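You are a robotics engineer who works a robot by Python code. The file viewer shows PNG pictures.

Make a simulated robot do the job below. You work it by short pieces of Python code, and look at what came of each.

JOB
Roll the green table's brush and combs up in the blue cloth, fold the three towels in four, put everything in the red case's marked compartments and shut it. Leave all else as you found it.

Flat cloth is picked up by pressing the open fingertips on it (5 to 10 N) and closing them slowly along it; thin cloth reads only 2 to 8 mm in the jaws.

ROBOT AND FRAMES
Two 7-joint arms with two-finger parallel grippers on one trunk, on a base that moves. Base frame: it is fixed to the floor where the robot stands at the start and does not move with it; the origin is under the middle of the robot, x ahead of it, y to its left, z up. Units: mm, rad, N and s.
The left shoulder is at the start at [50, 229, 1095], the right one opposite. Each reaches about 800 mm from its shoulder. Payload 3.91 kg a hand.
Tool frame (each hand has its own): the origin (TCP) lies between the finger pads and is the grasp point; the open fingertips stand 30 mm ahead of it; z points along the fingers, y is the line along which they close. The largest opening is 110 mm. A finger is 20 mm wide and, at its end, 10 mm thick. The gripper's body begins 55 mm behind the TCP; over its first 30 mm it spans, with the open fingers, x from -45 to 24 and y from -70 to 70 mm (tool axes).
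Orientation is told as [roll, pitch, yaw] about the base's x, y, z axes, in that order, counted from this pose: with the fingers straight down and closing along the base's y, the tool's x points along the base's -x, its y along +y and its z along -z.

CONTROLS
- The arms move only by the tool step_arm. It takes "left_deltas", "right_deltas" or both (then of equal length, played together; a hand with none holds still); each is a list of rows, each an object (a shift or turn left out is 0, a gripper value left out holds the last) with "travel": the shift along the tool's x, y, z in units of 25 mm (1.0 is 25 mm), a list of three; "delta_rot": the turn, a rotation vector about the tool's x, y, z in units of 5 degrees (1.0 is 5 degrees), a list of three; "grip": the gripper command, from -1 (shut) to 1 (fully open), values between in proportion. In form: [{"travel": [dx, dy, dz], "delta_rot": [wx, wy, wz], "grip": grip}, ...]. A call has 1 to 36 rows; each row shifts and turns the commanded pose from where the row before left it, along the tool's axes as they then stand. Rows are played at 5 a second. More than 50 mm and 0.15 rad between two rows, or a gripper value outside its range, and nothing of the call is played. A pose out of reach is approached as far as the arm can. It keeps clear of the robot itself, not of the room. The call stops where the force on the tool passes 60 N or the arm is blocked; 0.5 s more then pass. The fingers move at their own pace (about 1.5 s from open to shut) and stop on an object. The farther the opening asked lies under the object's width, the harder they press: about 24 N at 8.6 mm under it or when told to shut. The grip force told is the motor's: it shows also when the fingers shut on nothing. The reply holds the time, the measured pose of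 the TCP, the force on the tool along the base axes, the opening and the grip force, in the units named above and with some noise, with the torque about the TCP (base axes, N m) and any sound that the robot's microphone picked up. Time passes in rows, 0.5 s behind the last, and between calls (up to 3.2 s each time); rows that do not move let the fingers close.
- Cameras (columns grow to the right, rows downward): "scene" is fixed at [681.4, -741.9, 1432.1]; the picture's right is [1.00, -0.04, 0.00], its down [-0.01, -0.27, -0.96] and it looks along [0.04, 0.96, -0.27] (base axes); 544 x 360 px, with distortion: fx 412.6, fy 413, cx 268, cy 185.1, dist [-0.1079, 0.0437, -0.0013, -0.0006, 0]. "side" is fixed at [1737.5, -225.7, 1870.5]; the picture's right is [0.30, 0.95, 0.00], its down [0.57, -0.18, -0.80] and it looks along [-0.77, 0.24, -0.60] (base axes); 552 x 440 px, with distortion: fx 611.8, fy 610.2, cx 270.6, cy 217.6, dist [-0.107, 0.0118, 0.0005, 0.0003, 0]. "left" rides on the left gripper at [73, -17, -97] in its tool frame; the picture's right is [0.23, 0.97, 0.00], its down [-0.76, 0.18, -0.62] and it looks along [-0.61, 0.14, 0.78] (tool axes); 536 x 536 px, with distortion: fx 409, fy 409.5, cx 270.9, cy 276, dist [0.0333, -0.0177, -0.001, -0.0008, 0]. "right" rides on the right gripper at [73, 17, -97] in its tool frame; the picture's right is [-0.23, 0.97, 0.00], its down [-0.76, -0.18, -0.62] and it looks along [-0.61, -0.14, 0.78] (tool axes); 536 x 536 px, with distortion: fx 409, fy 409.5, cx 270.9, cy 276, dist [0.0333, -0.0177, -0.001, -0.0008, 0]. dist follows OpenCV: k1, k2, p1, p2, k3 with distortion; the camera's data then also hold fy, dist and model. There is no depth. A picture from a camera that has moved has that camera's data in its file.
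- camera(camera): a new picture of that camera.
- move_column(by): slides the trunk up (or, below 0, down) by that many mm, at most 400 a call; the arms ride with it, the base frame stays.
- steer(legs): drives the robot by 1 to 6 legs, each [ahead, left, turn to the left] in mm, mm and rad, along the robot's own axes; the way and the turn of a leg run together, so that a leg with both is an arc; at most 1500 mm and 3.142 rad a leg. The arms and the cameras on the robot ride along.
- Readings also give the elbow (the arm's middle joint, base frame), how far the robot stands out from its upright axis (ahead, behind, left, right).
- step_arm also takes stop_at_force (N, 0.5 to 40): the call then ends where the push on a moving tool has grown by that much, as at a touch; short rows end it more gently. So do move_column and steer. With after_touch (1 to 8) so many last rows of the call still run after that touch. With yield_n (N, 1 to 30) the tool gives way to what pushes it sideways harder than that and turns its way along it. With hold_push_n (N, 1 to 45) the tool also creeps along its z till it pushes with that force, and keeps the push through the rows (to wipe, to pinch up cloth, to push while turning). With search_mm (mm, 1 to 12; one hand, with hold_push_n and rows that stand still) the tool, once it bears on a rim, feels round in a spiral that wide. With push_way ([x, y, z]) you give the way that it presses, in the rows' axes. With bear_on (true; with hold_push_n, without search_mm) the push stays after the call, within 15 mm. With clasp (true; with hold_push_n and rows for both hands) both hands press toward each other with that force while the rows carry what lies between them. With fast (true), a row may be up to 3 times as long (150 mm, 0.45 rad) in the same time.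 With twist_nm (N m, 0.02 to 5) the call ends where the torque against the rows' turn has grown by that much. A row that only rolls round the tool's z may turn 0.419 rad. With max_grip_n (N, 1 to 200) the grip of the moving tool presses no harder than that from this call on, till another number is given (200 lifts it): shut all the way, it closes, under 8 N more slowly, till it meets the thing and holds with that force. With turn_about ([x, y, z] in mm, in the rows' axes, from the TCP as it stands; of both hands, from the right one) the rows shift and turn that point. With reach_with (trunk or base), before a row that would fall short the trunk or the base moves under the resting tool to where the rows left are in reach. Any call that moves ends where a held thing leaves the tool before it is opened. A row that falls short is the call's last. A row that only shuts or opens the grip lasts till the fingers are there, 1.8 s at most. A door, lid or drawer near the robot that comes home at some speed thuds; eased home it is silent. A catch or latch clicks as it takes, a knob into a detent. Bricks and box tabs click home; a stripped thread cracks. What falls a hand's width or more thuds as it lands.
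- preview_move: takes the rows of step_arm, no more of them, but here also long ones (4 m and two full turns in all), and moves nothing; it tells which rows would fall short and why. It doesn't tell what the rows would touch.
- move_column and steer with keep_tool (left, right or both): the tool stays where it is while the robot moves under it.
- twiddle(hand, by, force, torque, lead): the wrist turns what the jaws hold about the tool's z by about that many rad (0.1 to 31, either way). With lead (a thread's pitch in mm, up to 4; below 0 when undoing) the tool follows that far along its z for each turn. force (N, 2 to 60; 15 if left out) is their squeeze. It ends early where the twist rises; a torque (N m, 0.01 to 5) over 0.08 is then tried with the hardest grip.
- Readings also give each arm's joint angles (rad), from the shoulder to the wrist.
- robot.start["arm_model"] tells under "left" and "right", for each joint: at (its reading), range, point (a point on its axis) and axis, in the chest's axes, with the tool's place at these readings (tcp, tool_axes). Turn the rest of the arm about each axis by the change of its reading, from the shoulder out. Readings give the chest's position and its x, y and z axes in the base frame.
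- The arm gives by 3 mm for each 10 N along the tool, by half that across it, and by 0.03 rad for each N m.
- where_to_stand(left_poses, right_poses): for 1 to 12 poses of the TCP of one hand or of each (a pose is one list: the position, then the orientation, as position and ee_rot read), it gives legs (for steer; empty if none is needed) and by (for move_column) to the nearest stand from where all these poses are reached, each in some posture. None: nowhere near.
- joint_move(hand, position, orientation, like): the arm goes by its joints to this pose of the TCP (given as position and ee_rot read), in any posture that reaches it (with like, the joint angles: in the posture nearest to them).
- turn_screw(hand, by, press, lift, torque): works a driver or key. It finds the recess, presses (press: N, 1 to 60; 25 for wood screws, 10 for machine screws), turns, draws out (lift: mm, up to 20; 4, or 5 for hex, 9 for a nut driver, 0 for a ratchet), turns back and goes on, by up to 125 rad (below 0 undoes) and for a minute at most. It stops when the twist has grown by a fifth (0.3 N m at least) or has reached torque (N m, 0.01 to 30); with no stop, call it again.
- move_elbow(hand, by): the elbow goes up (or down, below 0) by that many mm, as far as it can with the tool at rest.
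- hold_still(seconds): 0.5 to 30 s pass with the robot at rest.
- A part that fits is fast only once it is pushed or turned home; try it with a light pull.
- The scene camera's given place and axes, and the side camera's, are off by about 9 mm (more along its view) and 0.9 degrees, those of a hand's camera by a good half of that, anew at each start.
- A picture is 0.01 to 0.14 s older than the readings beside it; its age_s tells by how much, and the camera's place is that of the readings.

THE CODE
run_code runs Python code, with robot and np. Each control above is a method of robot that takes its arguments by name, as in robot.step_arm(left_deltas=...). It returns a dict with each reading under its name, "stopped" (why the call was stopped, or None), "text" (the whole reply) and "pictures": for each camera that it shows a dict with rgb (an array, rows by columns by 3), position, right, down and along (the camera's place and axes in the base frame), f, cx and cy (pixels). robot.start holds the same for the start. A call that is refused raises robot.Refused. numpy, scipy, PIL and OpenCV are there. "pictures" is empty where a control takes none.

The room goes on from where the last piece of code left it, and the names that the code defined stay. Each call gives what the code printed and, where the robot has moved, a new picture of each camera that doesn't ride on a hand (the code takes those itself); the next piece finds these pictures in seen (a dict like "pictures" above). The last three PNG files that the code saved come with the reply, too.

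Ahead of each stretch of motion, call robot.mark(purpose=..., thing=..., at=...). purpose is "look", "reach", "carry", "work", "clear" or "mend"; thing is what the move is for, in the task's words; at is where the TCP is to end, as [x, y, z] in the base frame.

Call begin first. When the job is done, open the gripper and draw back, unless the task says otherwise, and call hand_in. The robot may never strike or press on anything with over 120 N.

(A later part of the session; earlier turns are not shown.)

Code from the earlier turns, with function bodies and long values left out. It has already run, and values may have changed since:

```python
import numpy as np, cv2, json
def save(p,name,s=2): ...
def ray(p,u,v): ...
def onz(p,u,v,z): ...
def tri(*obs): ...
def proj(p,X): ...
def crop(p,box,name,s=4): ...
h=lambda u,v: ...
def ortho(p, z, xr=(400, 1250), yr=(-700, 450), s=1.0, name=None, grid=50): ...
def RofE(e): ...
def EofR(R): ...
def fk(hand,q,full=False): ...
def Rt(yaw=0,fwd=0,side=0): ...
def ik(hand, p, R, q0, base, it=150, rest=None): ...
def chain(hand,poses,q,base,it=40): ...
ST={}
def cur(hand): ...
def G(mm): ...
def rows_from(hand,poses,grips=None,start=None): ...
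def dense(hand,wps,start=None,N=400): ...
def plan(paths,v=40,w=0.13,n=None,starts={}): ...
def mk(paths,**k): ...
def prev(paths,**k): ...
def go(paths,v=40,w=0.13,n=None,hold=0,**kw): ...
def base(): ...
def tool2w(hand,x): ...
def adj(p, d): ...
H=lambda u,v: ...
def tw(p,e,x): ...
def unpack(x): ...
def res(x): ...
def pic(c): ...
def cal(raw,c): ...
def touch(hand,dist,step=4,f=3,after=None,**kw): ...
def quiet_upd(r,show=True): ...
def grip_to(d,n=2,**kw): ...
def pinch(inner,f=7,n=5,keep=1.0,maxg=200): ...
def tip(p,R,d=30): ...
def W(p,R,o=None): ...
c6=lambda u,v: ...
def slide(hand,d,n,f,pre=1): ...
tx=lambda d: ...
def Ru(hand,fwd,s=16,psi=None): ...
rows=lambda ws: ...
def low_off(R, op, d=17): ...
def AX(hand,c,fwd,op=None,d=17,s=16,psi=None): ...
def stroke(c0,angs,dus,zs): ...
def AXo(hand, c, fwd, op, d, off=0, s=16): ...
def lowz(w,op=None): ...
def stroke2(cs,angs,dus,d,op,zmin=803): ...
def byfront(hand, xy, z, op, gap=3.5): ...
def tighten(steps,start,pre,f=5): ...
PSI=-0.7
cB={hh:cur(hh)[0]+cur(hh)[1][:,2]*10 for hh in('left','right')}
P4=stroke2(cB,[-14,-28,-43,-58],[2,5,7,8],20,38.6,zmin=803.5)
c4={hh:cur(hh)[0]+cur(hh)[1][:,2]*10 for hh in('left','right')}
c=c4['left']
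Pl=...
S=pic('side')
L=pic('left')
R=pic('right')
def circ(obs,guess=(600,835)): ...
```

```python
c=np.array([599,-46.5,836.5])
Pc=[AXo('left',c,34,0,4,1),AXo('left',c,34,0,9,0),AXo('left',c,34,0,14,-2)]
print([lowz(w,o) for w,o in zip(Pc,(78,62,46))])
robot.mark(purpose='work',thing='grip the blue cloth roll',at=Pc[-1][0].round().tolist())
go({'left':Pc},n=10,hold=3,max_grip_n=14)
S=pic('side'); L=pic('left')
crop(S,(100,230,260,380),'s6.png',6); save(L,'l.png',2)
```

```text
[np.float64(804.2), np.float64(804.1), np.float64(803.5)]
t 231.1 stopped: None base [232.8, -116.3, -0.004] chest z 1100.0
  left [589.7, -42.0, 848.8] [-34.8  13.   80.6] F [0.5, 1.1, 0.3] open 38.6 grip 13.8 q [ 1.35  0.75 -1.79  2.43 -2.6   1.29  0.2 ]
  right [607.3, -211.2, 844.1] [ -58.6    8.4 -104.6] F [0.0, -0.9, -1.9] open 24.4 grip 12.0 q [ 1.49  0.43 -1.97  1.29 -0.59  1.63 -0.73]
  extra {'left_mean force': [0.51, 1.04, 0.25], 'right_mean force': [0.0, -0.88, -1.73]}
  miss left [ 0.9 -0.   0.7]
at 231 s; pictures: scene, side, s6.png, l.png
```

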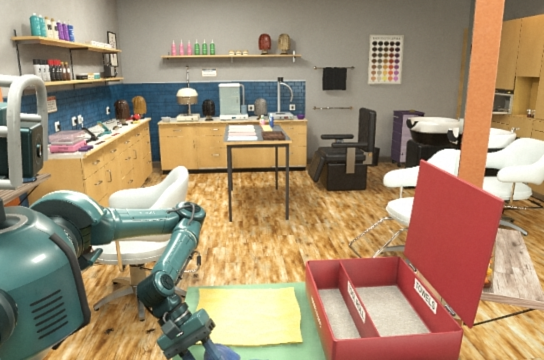

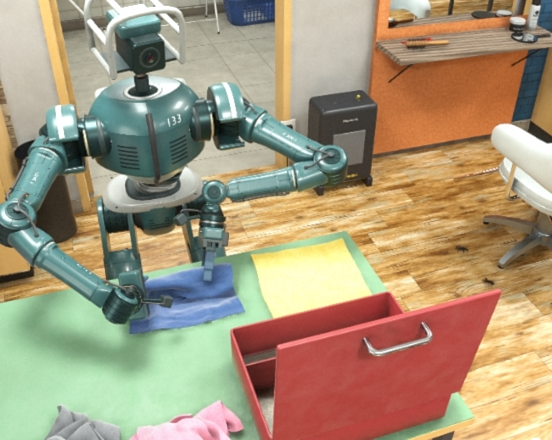

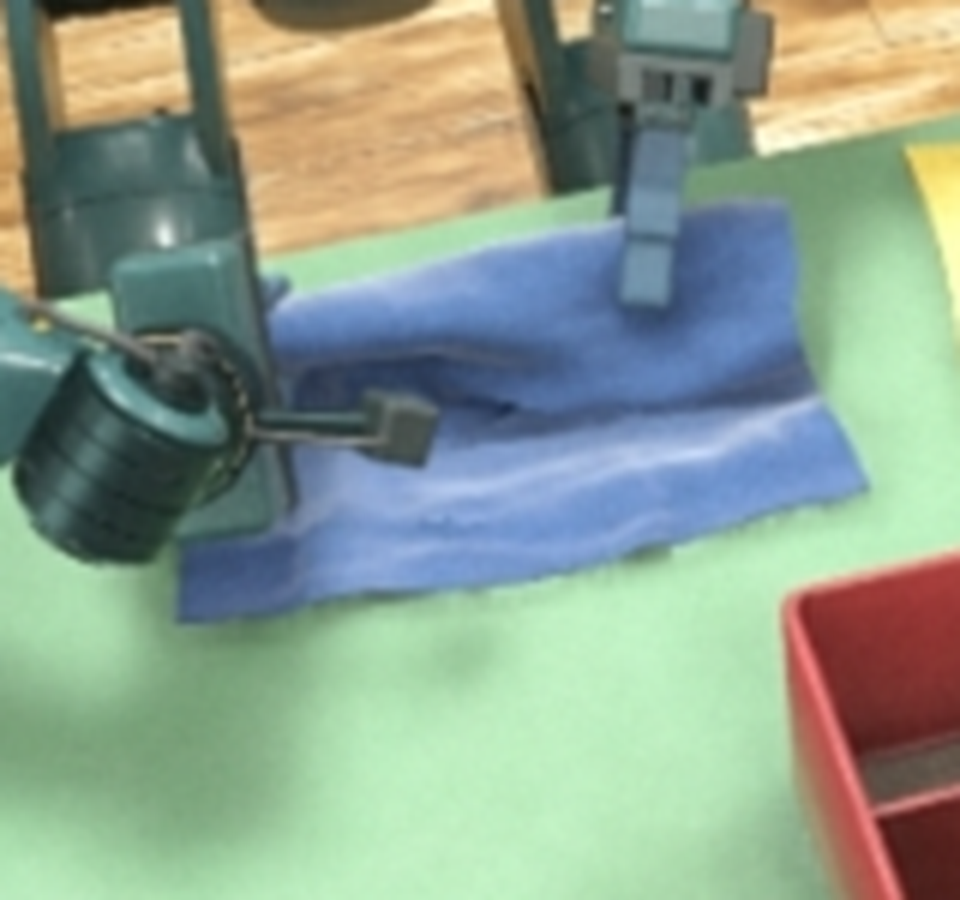

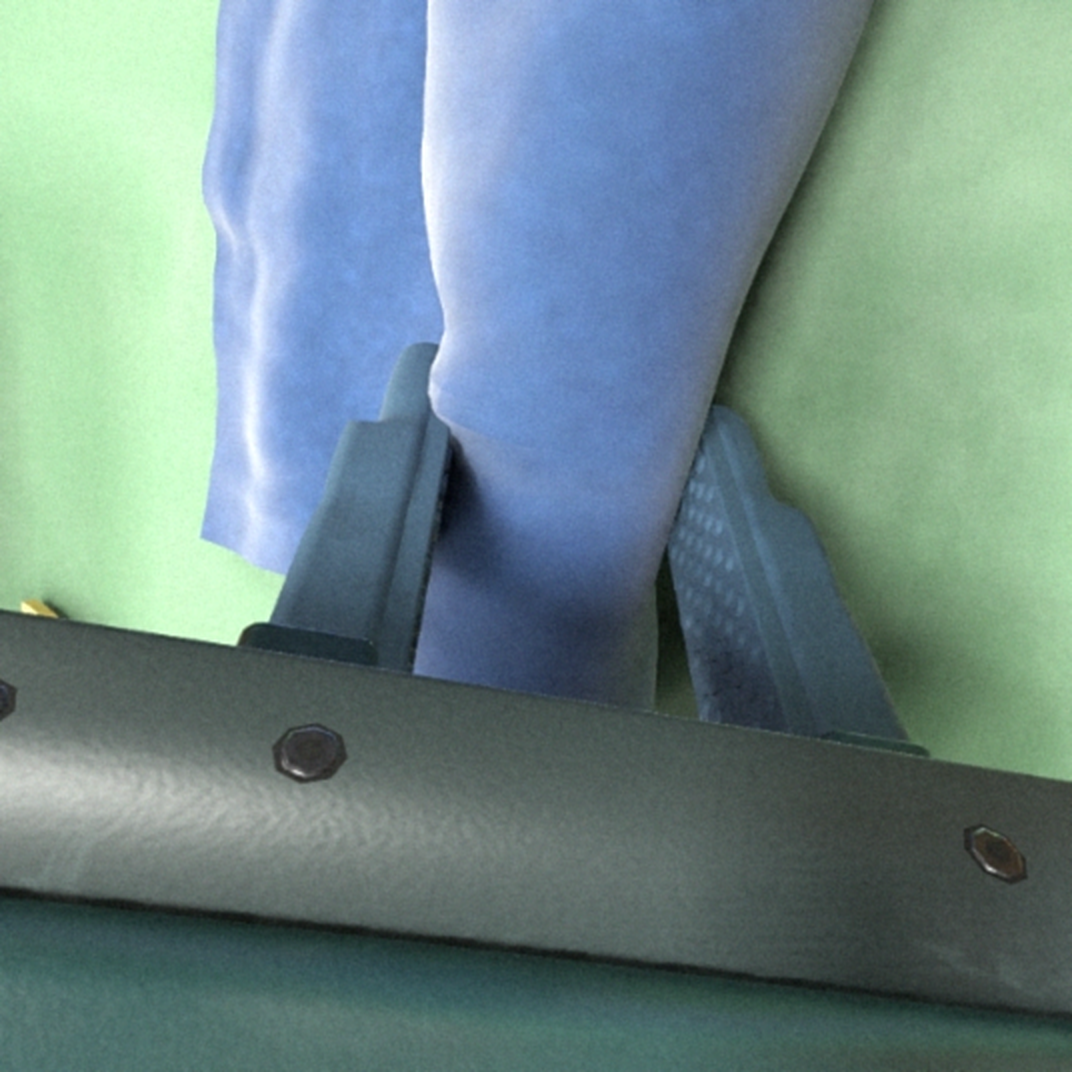

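```python
c=c4['right']+[0,0,-1.5]
Pr=[AXo('right',c,-57,46,16,-9),AXo('right',c,-44,86,-8,-10),AXo('right',c,0,92,-6,0),AXo('right',c,22,88,1,0),AXo('right',c,34,78,5,1)]
print([lowz(w) for w in Pr])
robot.mark(purpose='reach',thing='blue cloth roll (next grip, right hand)',at=Pr[-1][0].round().tolist())
r=go({'right':Pr},v=12,w=0.13,max_grip_n=200)
R=pic('right');save(R,'r0.png',2)
if not r['stopped']:
    Pc=[AXo('right',c,34,0,9,1),AXo('right',c,34,0,15,0),AXo('right',c,34,0,21,0)]
    print([lowz(w,o) for w,o in zip(Pc,(62,44,26))])
    robot.mark(purpose='work',thing='grip the blue cloth roll',at=Pc[-1][0].round().tolist())
    go({'right':Pc},n=11,hold=2,max_grip_n=14)
S=pic('side'); R=pic('right')
crop(S,(100,230,260,380),'s6.png',6); save(R,'r.png',2)
```

```text
[np.float64(808.4), np.float64(812.1), np.float64(841.5), np.float64(814.8), np.float64(805.3)]
t 234.5 stopped: None base [232.8, -116.3, -0.004] chest z 1099.6
  left [589.8, -42.0, 848.4] [-34.8  12.8  80.4] F [0.7, 0.8, -1.0] open 38.4 grip 13.9 q [ 1.35  0.74 -1.79  2.43 -2.6   1.29  0.19]
  right [586.2, -214.7, 860.5] [ 34.6  13.5 -81.7] F [0.2, -0.4, -0.4] open 77.6 grip 0.1 q [ 1.78  0.7  -2.19  2.48 -2.58  1.09  0.46]
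  miss right [-0.4  0.1  1.6]
[np.float64(806.6), np.float64(806.3), np.float64(806.6)]
t 237.5 stopped: None base [232.8, -116.3, -0.004] chest z 1099.6
  left [589.8, -41.8, 847.7] [-34.8  12.6  80.5] F [0.9, 3.2, -1.1] open 38.4 grip 13.2 q [ 1.35  0.74 -1.79  2.43 -2.6   1.3   0.19]
  right [594.6, -210.6, 844.8] [ 35.3  12.9 -81.6] F [-0.2, -3.1, -0.1] open 24.6 grip 11.9 q [ 1.73  0.67 -2.2   2.43 -2.63  1.09  0.47]
  extra {'left_mean force': [1.0, 2.23, -1.04], 'right_mean force': [-0.31, -2.09, 0.15]}
  miss right [ 0.2 -0.1 -0.8]
at 237 s; pictures: scene, side, r0.png, s6.png, r.png
```

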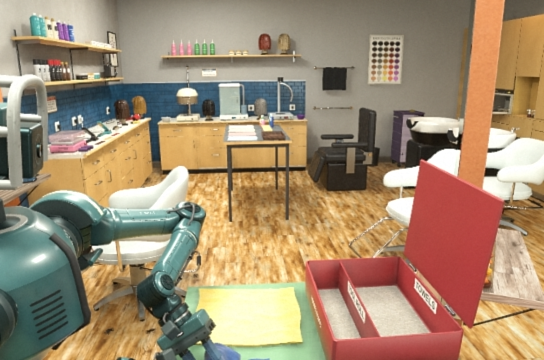

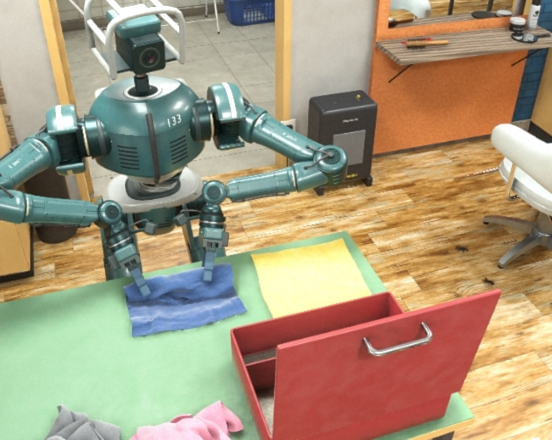

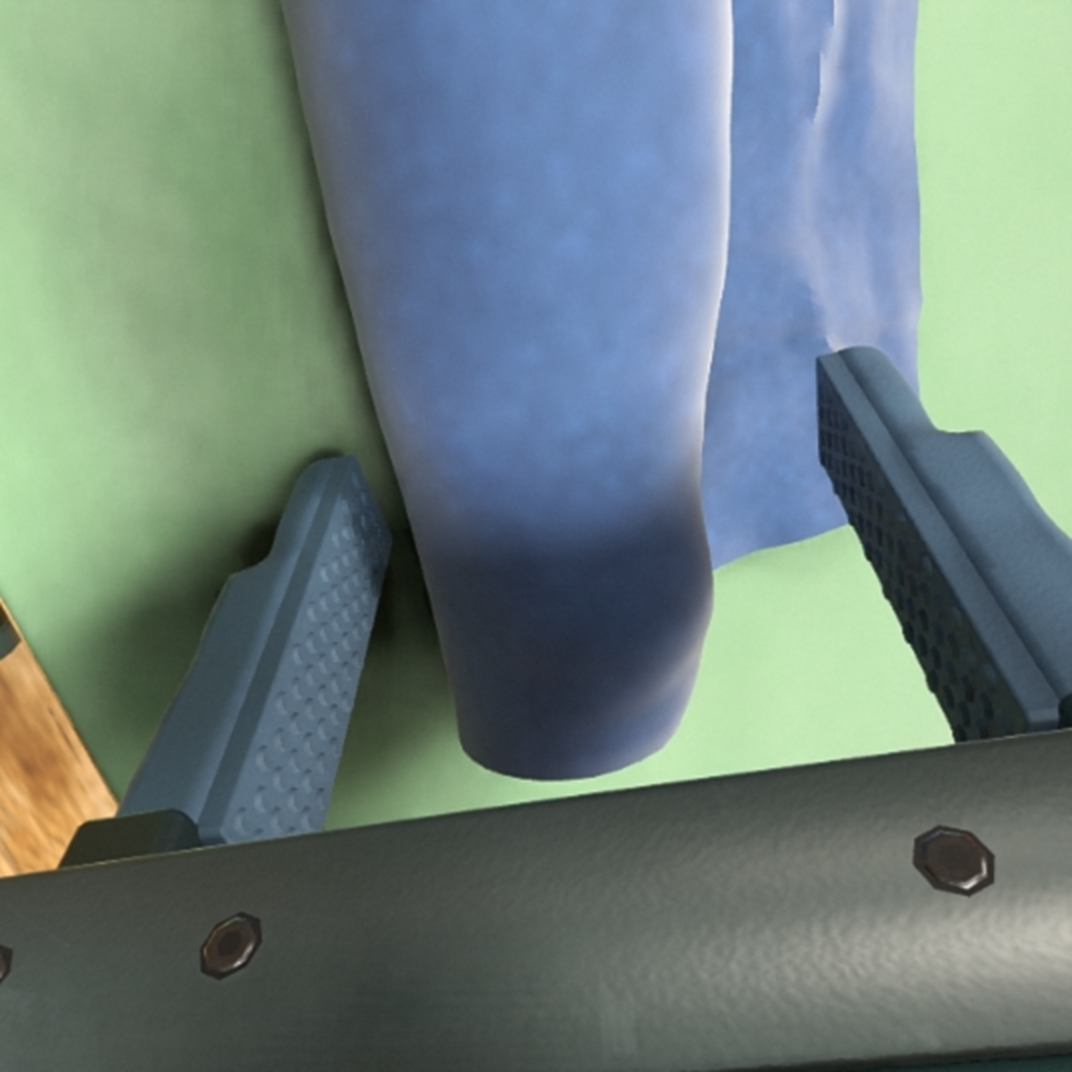

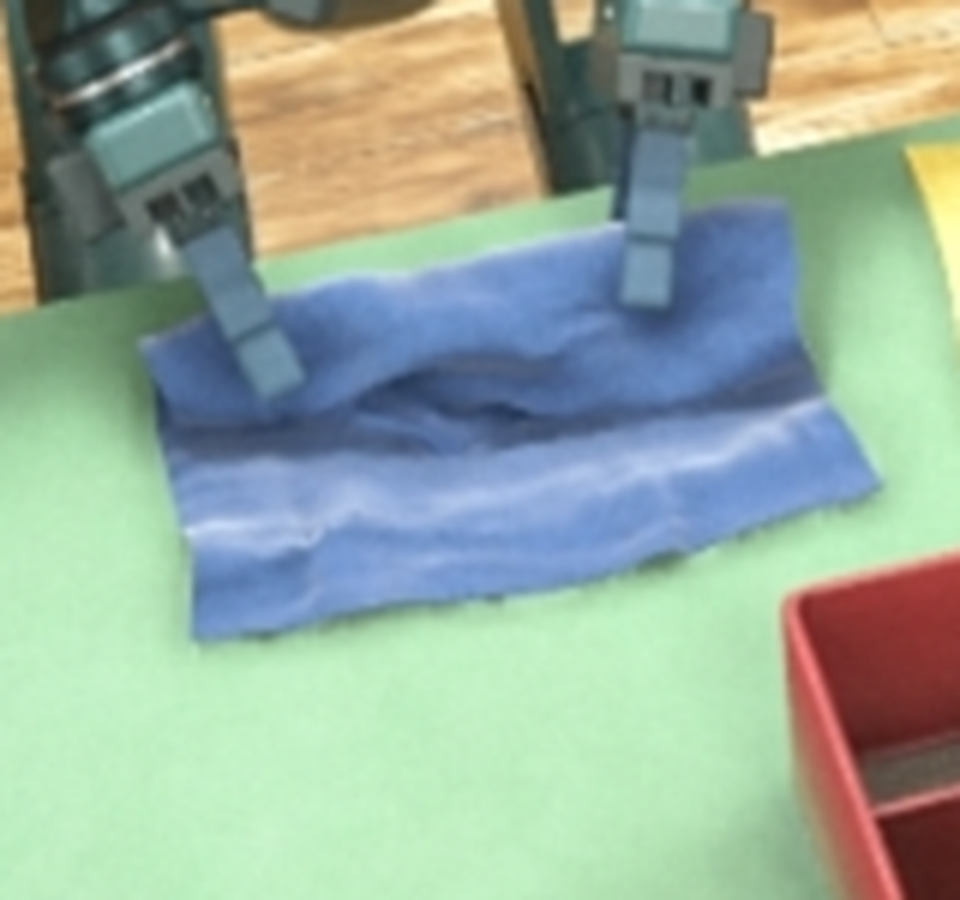

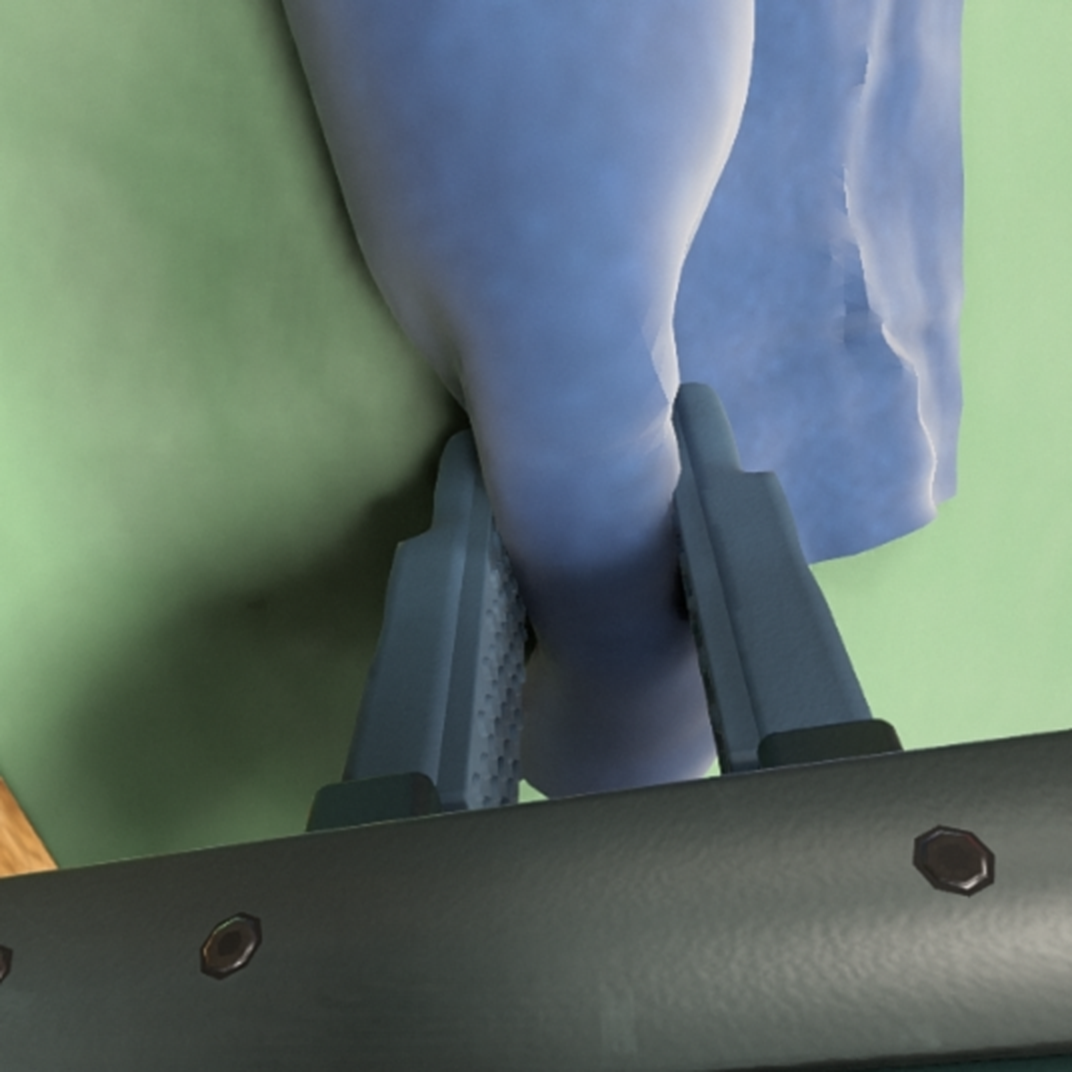

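```python
cB={hh:cur(hh)[0]+cur(hh)[1][:,2]*15 for hh in('left','right')};print(cB)
P5=stroke2(cB,[18,2,-14,-28,-43,-58],[0,0,0,0,0,0],15,38.6,zmin=806)
print([lowz(w,38.6) for w in P5['left']],[lowz(w,25) for w in P5['right']])
robot.mark(purpose='work',thing='roll the brush and combs up in the blue cloth',at=P5['left'][-1][0].round().tolist())
go(P5,w=0.12)
S=pic('side'); L=pic('left'); R=pic('right')
crop(S,(100,230,260,380),'s6.png',6); save(L,'l.png',2); save(R,'r.png',2)
```

```text
{'left': array([597.7950268 , -45.86389459, 835.67651019]), 'right': array([ 602.77388102, -206.63023524,  832.86565306])}
[np.float64(810.3), np.float64(817.5), np.float64(811.9), np.float64(806.8), np.float64(806.0), np.float64(806.0)] [np.float64(812.4), np.float64(817.7), np.float64(813.6), np.float64(809.9), np.float64(810.6), np.float64(811.8)]
t 240.8 stopped: None base [232.8, -116.3, -0.004] chest z 1100.0
  left [611.3, -41.5, 848.1] [ 58.8   8.7 103.2] F [2.6, 0.7, -1.4] open 38.6 grip 14.6 q [ 1.28  0.42 -1.6   1.25 -0.83  1.78 -0.57]
  right [615.4, -210.5, 849.3] [ -59.3    9.3 -104.2] F [-1.7, -4.7, 1.9] open 24.9 grip 13.1 q [ 1.5   0.4  -2.    1.24 -0.55  1.66 -0.77]
  miss left [1.2 0.4 0.5]
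  miss right [0.4 0.4 1.7]
at 242 s; pictures: scene, side, s6.png, l.png, r.png
```

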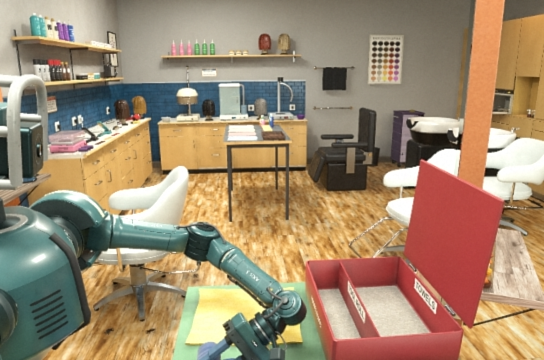

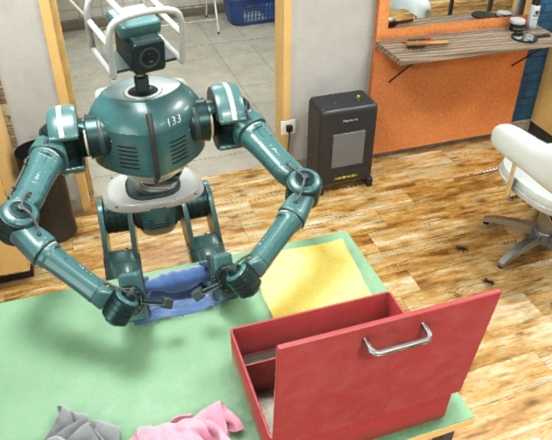

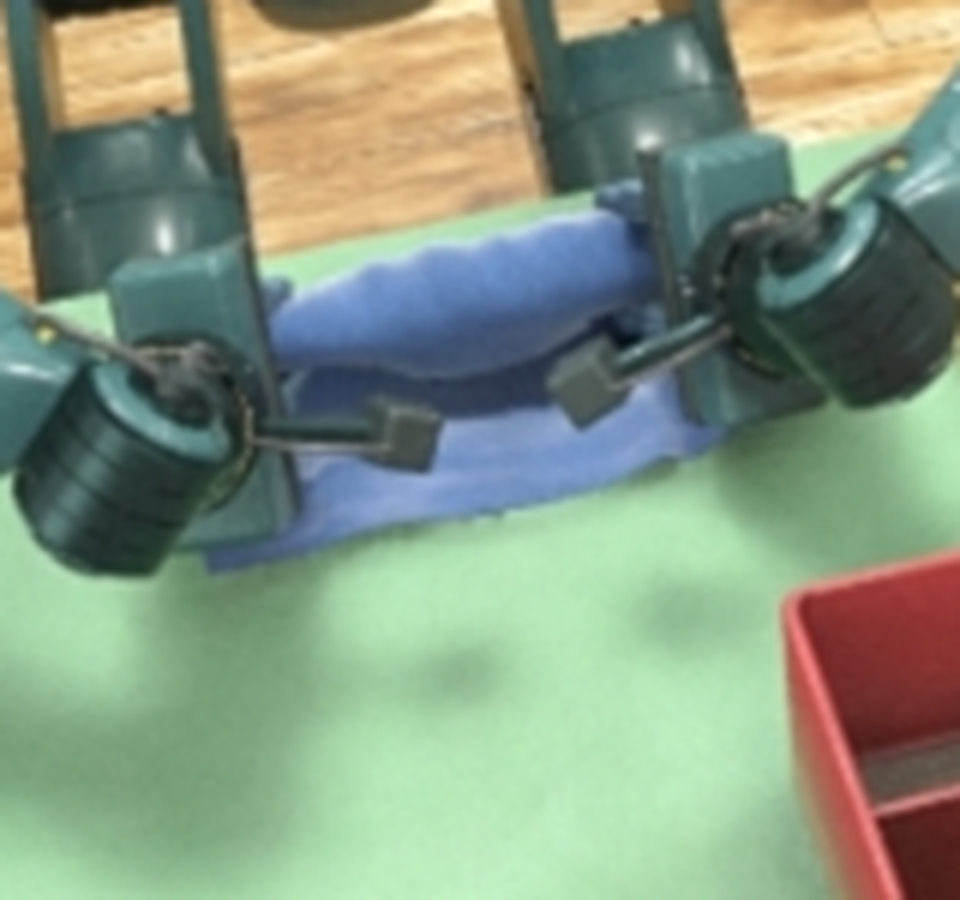

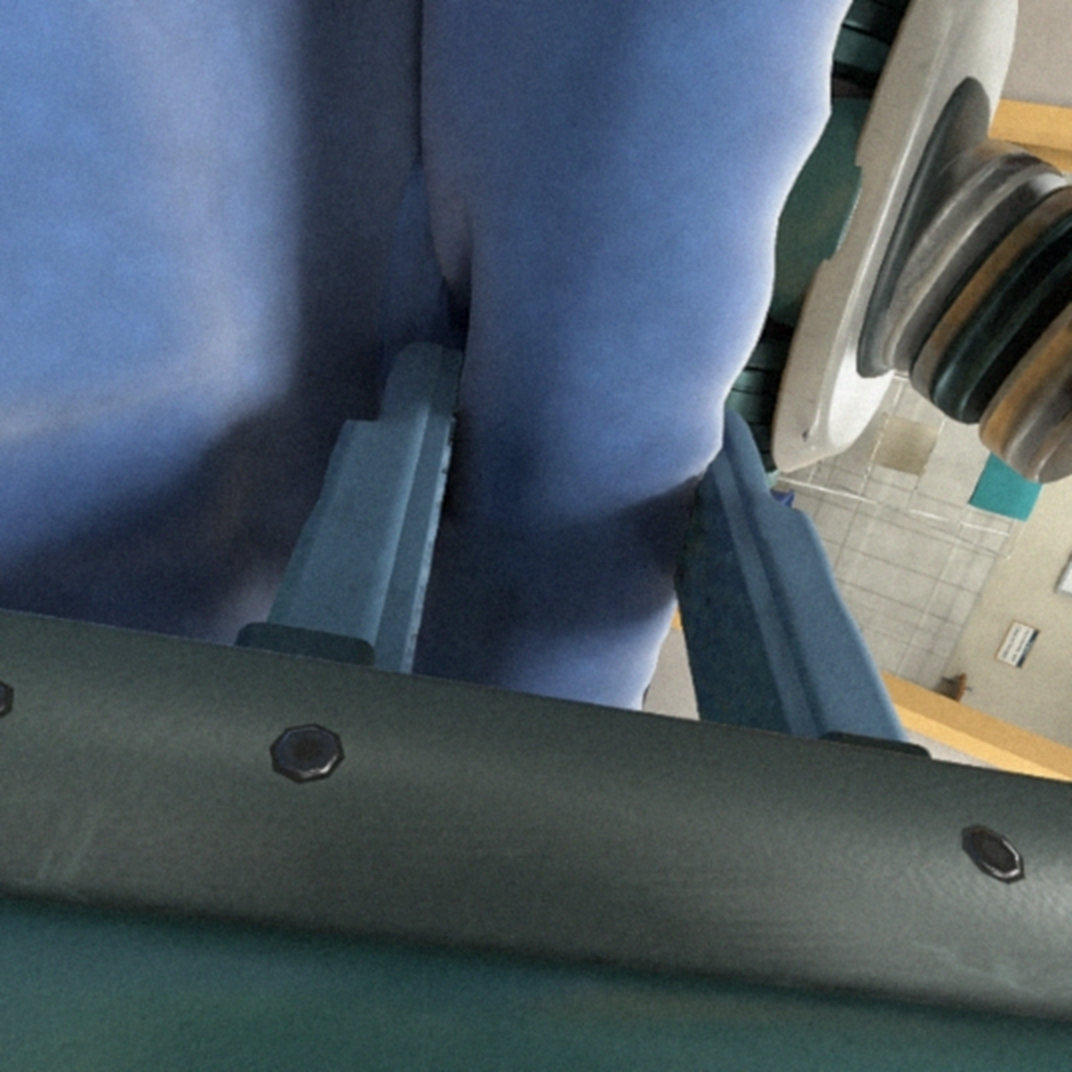

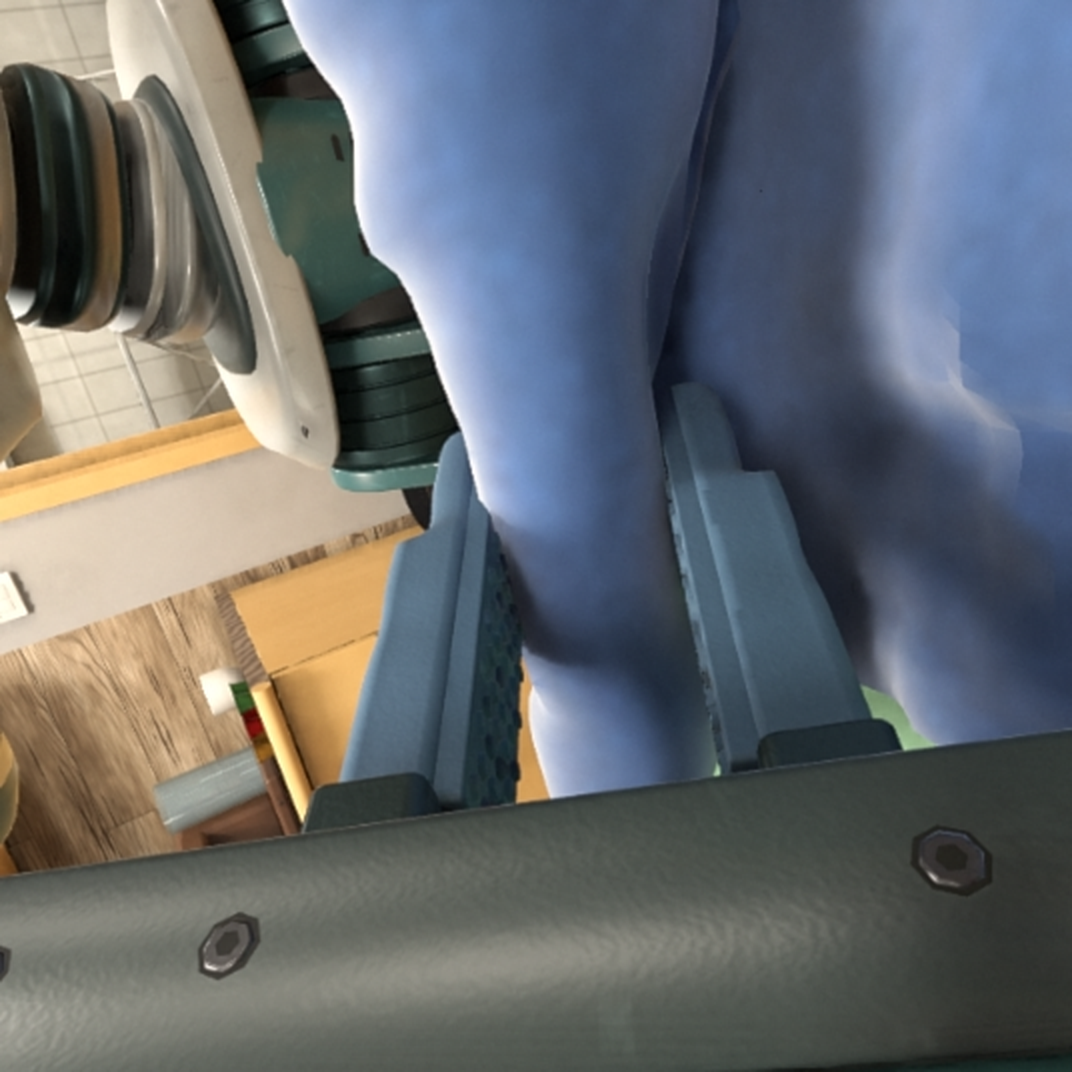

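```python
print('tail',[onz(S,*c6(u,v),802).round().tolist() for u,v in[(210,572),(500,510),(690,455)]])
c5={hh:cur(hh)[0]+cur(hh)[1][:,2]*15 for hh in('left','right')};print(c5)
c=c5['left']
Pl=[AXo('left',c,-57,58,11,-9),AXo('left',c,-44,94,-10,-10),AXo('left',c,0,100,-6,0),AXo('left',c,22,98,1,0),AXo('left',c,34,90,4,0)]
print([lowz(w) for w in Pl])
robot.mark(purpose='reach',thing='blue cloth roll (next grip, left hand)',at=Pl[-1][0].round().tolist())
go({'left':Pl},v=12,w=0.13,max_grip_n=200)
S=pic('side'); L=pic('left'); R=pic('right')
crop(S,(100,230,260,380),'s6.png',6); save(L,'l.png',2); save(R,'r.png',2)
```

```text
tail [[690.0, -247.0, 802.0], [690.0, -130.0, 802.0], [683.0, -50.0, 802.0]]
{'left': array([599.07849816, -45.57315276, 840.41596984]), 'right': array([ 603.20260771, -206.12682034,  841.74361719])}
[np.float64(808.0), np.float64(812.7), np.float64(843.4), np.float64(814.9), np.float64(804.2)]
t 245.0 stopped: None base [232.8, -116.3, -0.004] chest z 1099.4
  left [584.2, -38.6, 861.4] [-34.7  13.5  79.9] F [1.0, 0.6, -0.9] open 89.9 grip 0.1 q [ 1.41  0.77 -1.81  2.47 -2.56  1.27  0.21]
  right [615.4, -210.5, 848.0] [ -59.     8.6 -104.4] F [0.0, -0.5, 0.0] open 24.6 grip 12.7 q [ 1.51  0.4  -2.    1.24 -0.56  1.66 -0.76]
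  miss left [-1.  -0.4  0.3]
at 245 s; pictures: scene, side, s6.png, l.png, r.png
```

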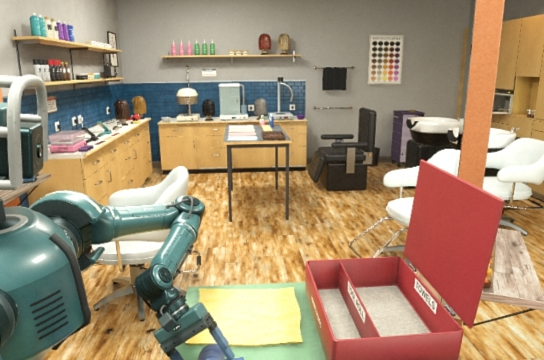

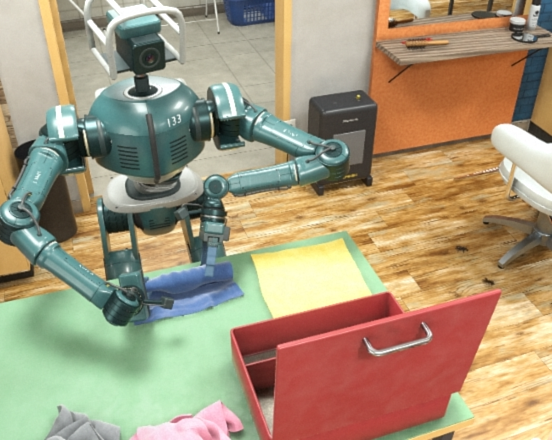

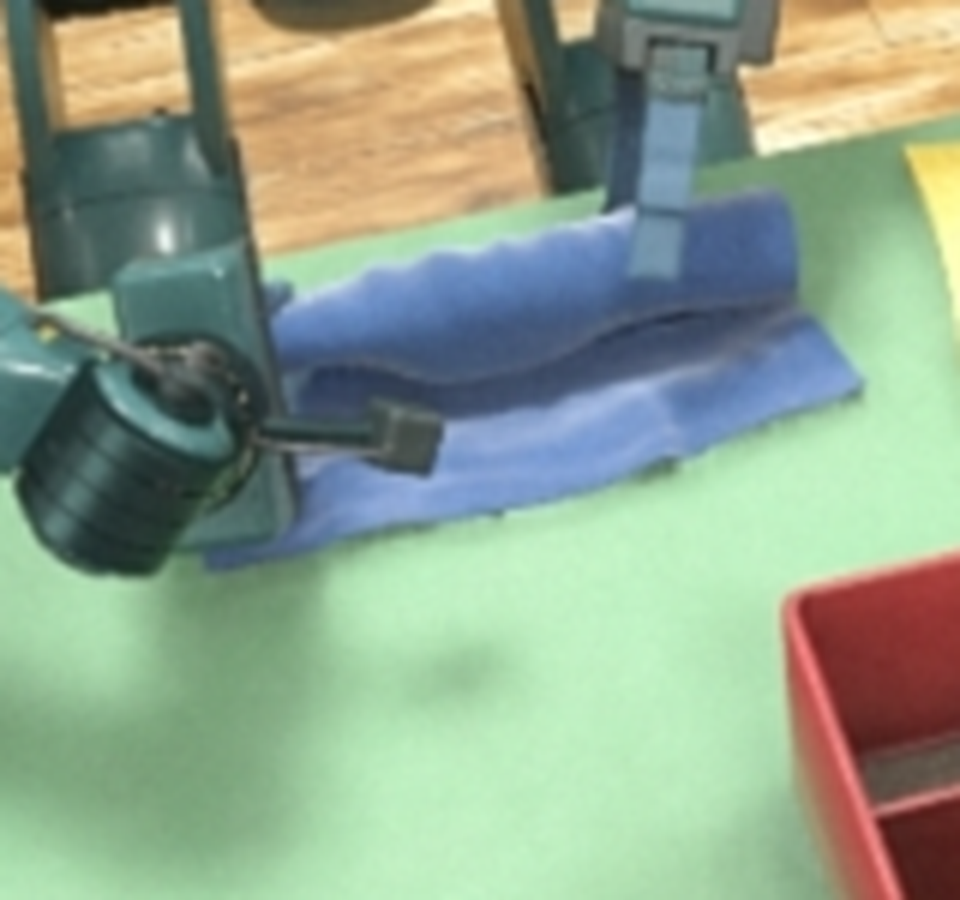

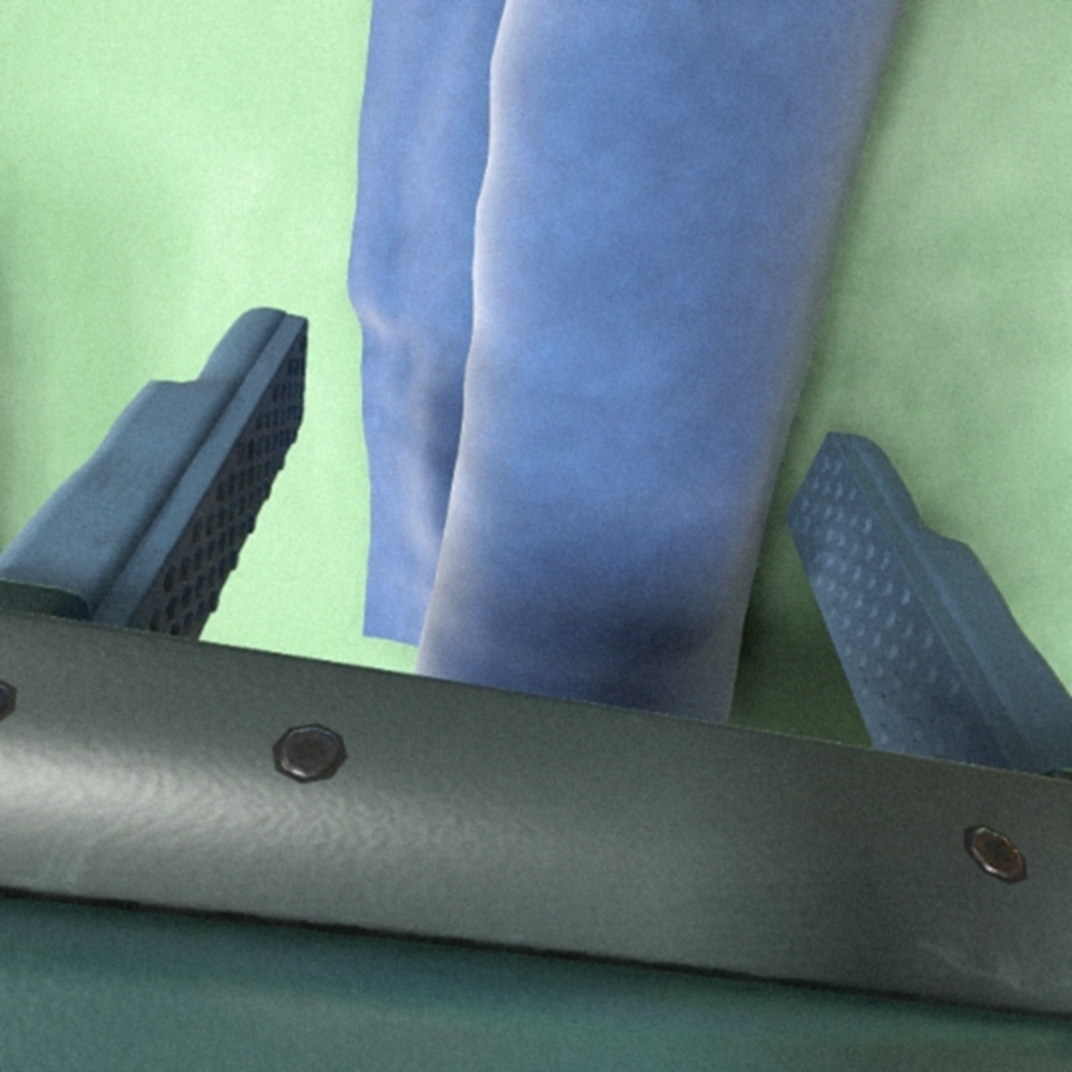

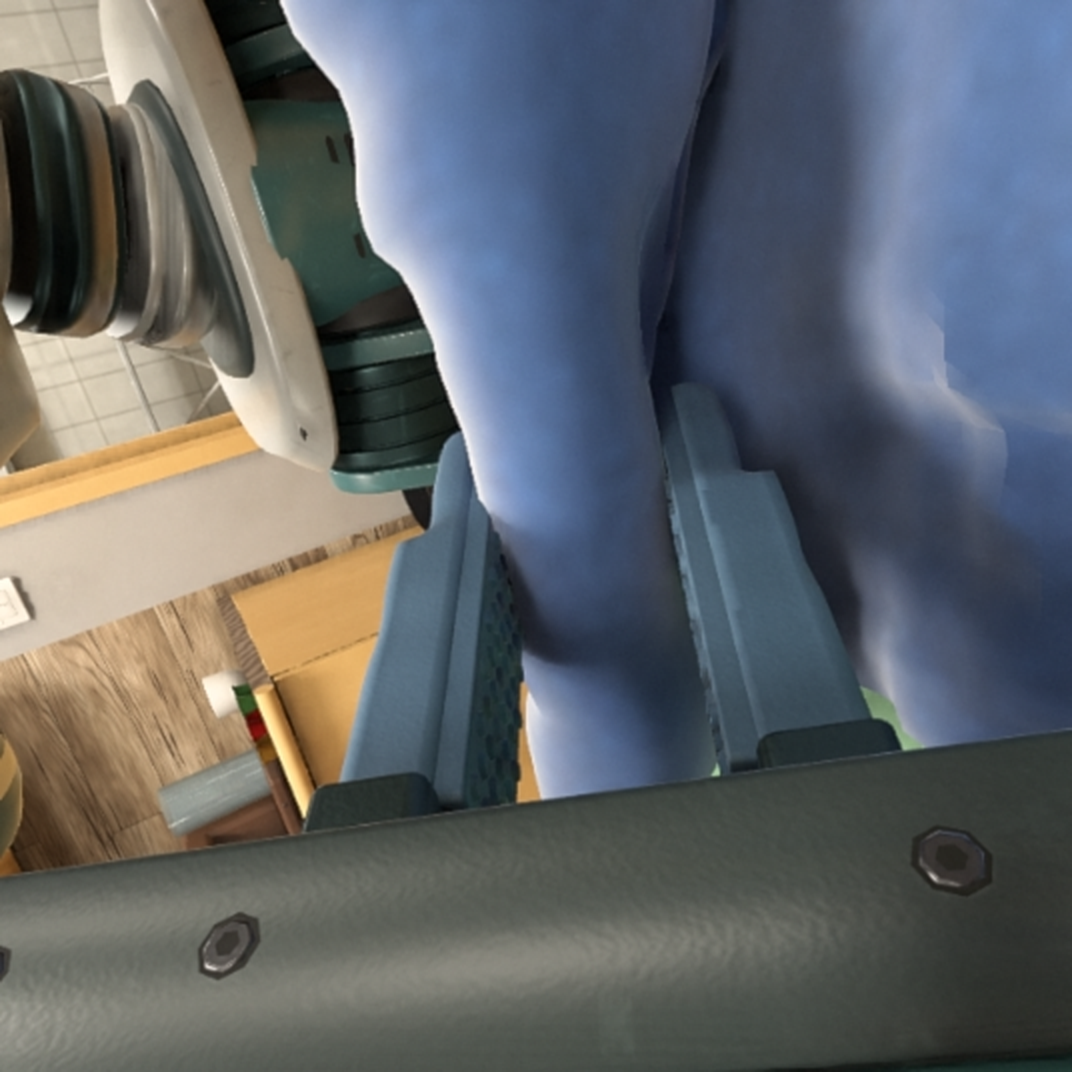

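```python
print(circ([(S,*c6(630,210)),(S,*c6(650,316)),(L,*h(462,410))]),onz(L,*h(775,470),815).round())
c=np.array([597.5,-45.6,838.5])
Pc=[AXo('left',c,34,0,5,0),AXo('left',c,34,0,11,0),AXo('left',c,34,0,17,-1)]
print([lowz(w,o) for w,o in zip(Pc,(78,60,42))])
robot.mark(purpose='work',thing='grip the blue cloth roll',at=Pc[-1][0].round().tolist())
go({'left':Pc},n=10,hold=3,max_grip_n=14)
S=pic('side'); L=pic('left')
crop(S,(100,230,260,380),'s6.png',6); save(L,'l.png',2)
```

```text
(array([597.2, 833.5,  22.6]), array([-0., -0., -0.])) [567. -46. 815.]
[np.float64(804.8), np.float64(805.1), np.float64(804.8)]
t 247.7 stopped: None base [232.8, -116.3, -0.004] chest z 1099.4
  left [589.5, -41.8, 850.6] [-35.1  13.4  80.5] F [-0.3, 2.7, 3.8] open 46.2 grip 13.9 q [ 1.38  0.75 -1.82  2.44 -2.6   1.27  0.22]
  right [615.5, -211.0, 847.7] [ -58.7    8.4 -104.6] F [0.3, -2.7, 0.1] open 24.9 grip 13.1 q [ 1.51  0.4  -2.    1.24 -0.56  1.65 -0.76]
  extra {'left_mean force': [-0.5, 2.99, 3.52], 'right_mean force': [0.32, -2.85, 0.09]}
  miss left [-0.2  0.1  2.3]
at 248 s; pictures: scene, side, s6.png, l.png
```

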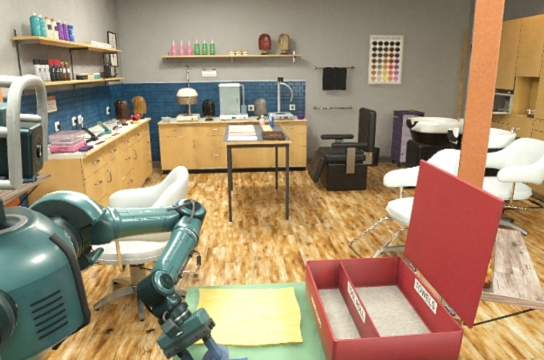

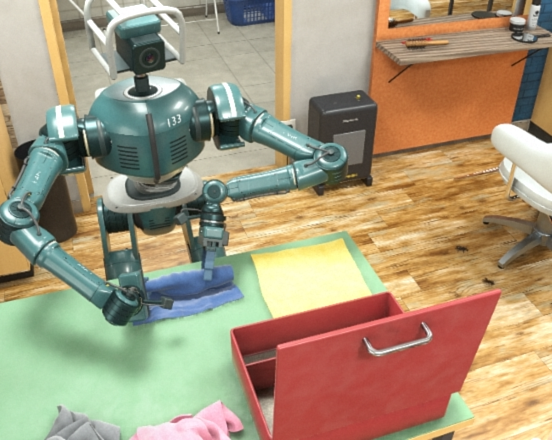

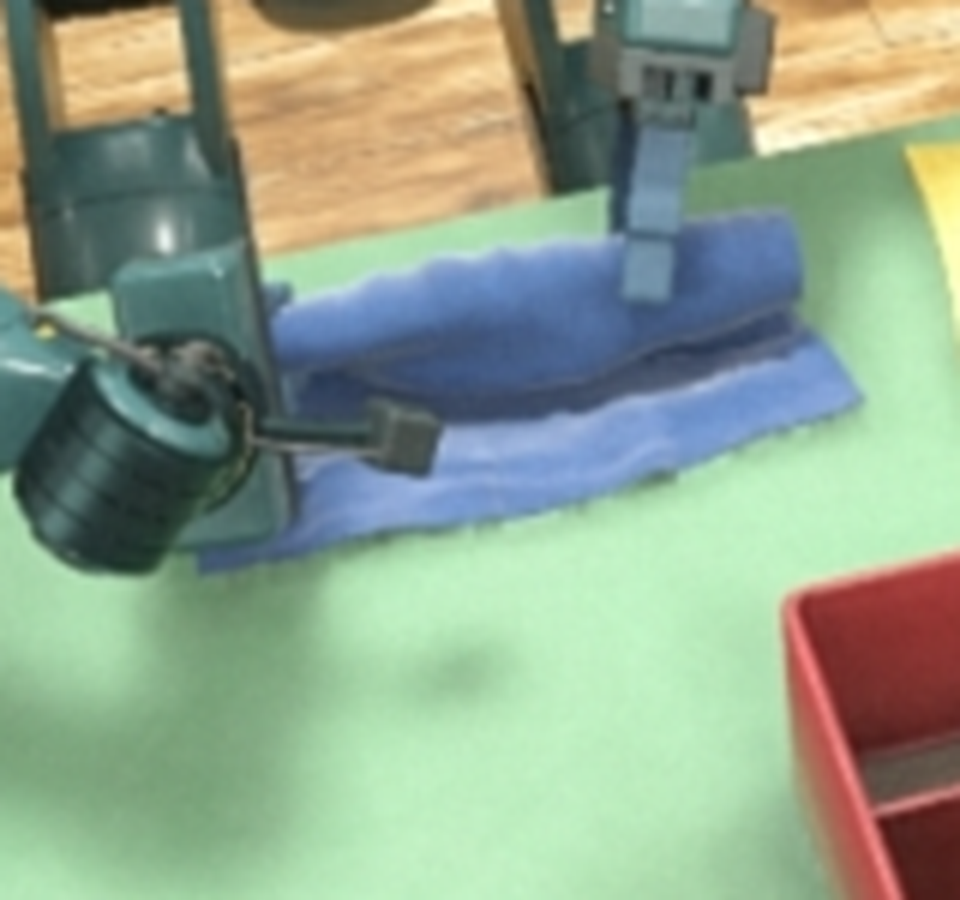

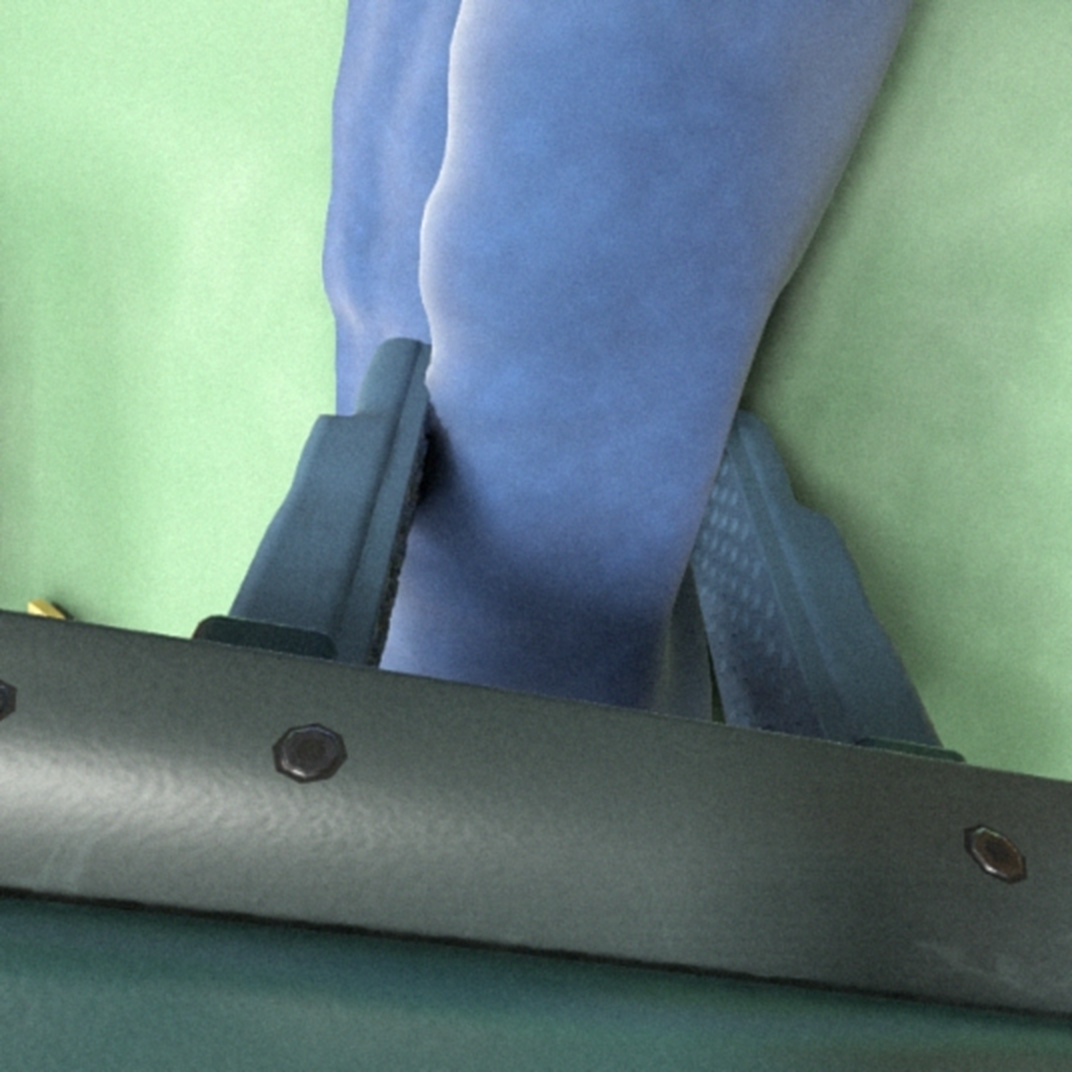

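```python
x,_=circ([(S,*c6(615,238)),(S,*c6(650,347)),(L,*h(428,400))]);print(x)
p,Rr=cur('left');t=p+Rr[:,2]*30;print('tip',t,'d',(t-np.array([x[0],-46,x[1]]))@Rr[:,2])
print(ST['left_torque'],ST['right_torque'])
crop(S,(180,250,250,310),'s14.png',14)
C=pic('scene');crop(C,(150,290,290,360),'c6.png',8)
```

```text
[606.2 826.1  23.8]
tip [605.5840404  -50.2600672  826.73096342] d 0.36909489331120343
[-0.24, 0.11, 0.01] [-0.18, -0.11, -0.23]
at 248 s; pictures: s14.png, c6.png
```

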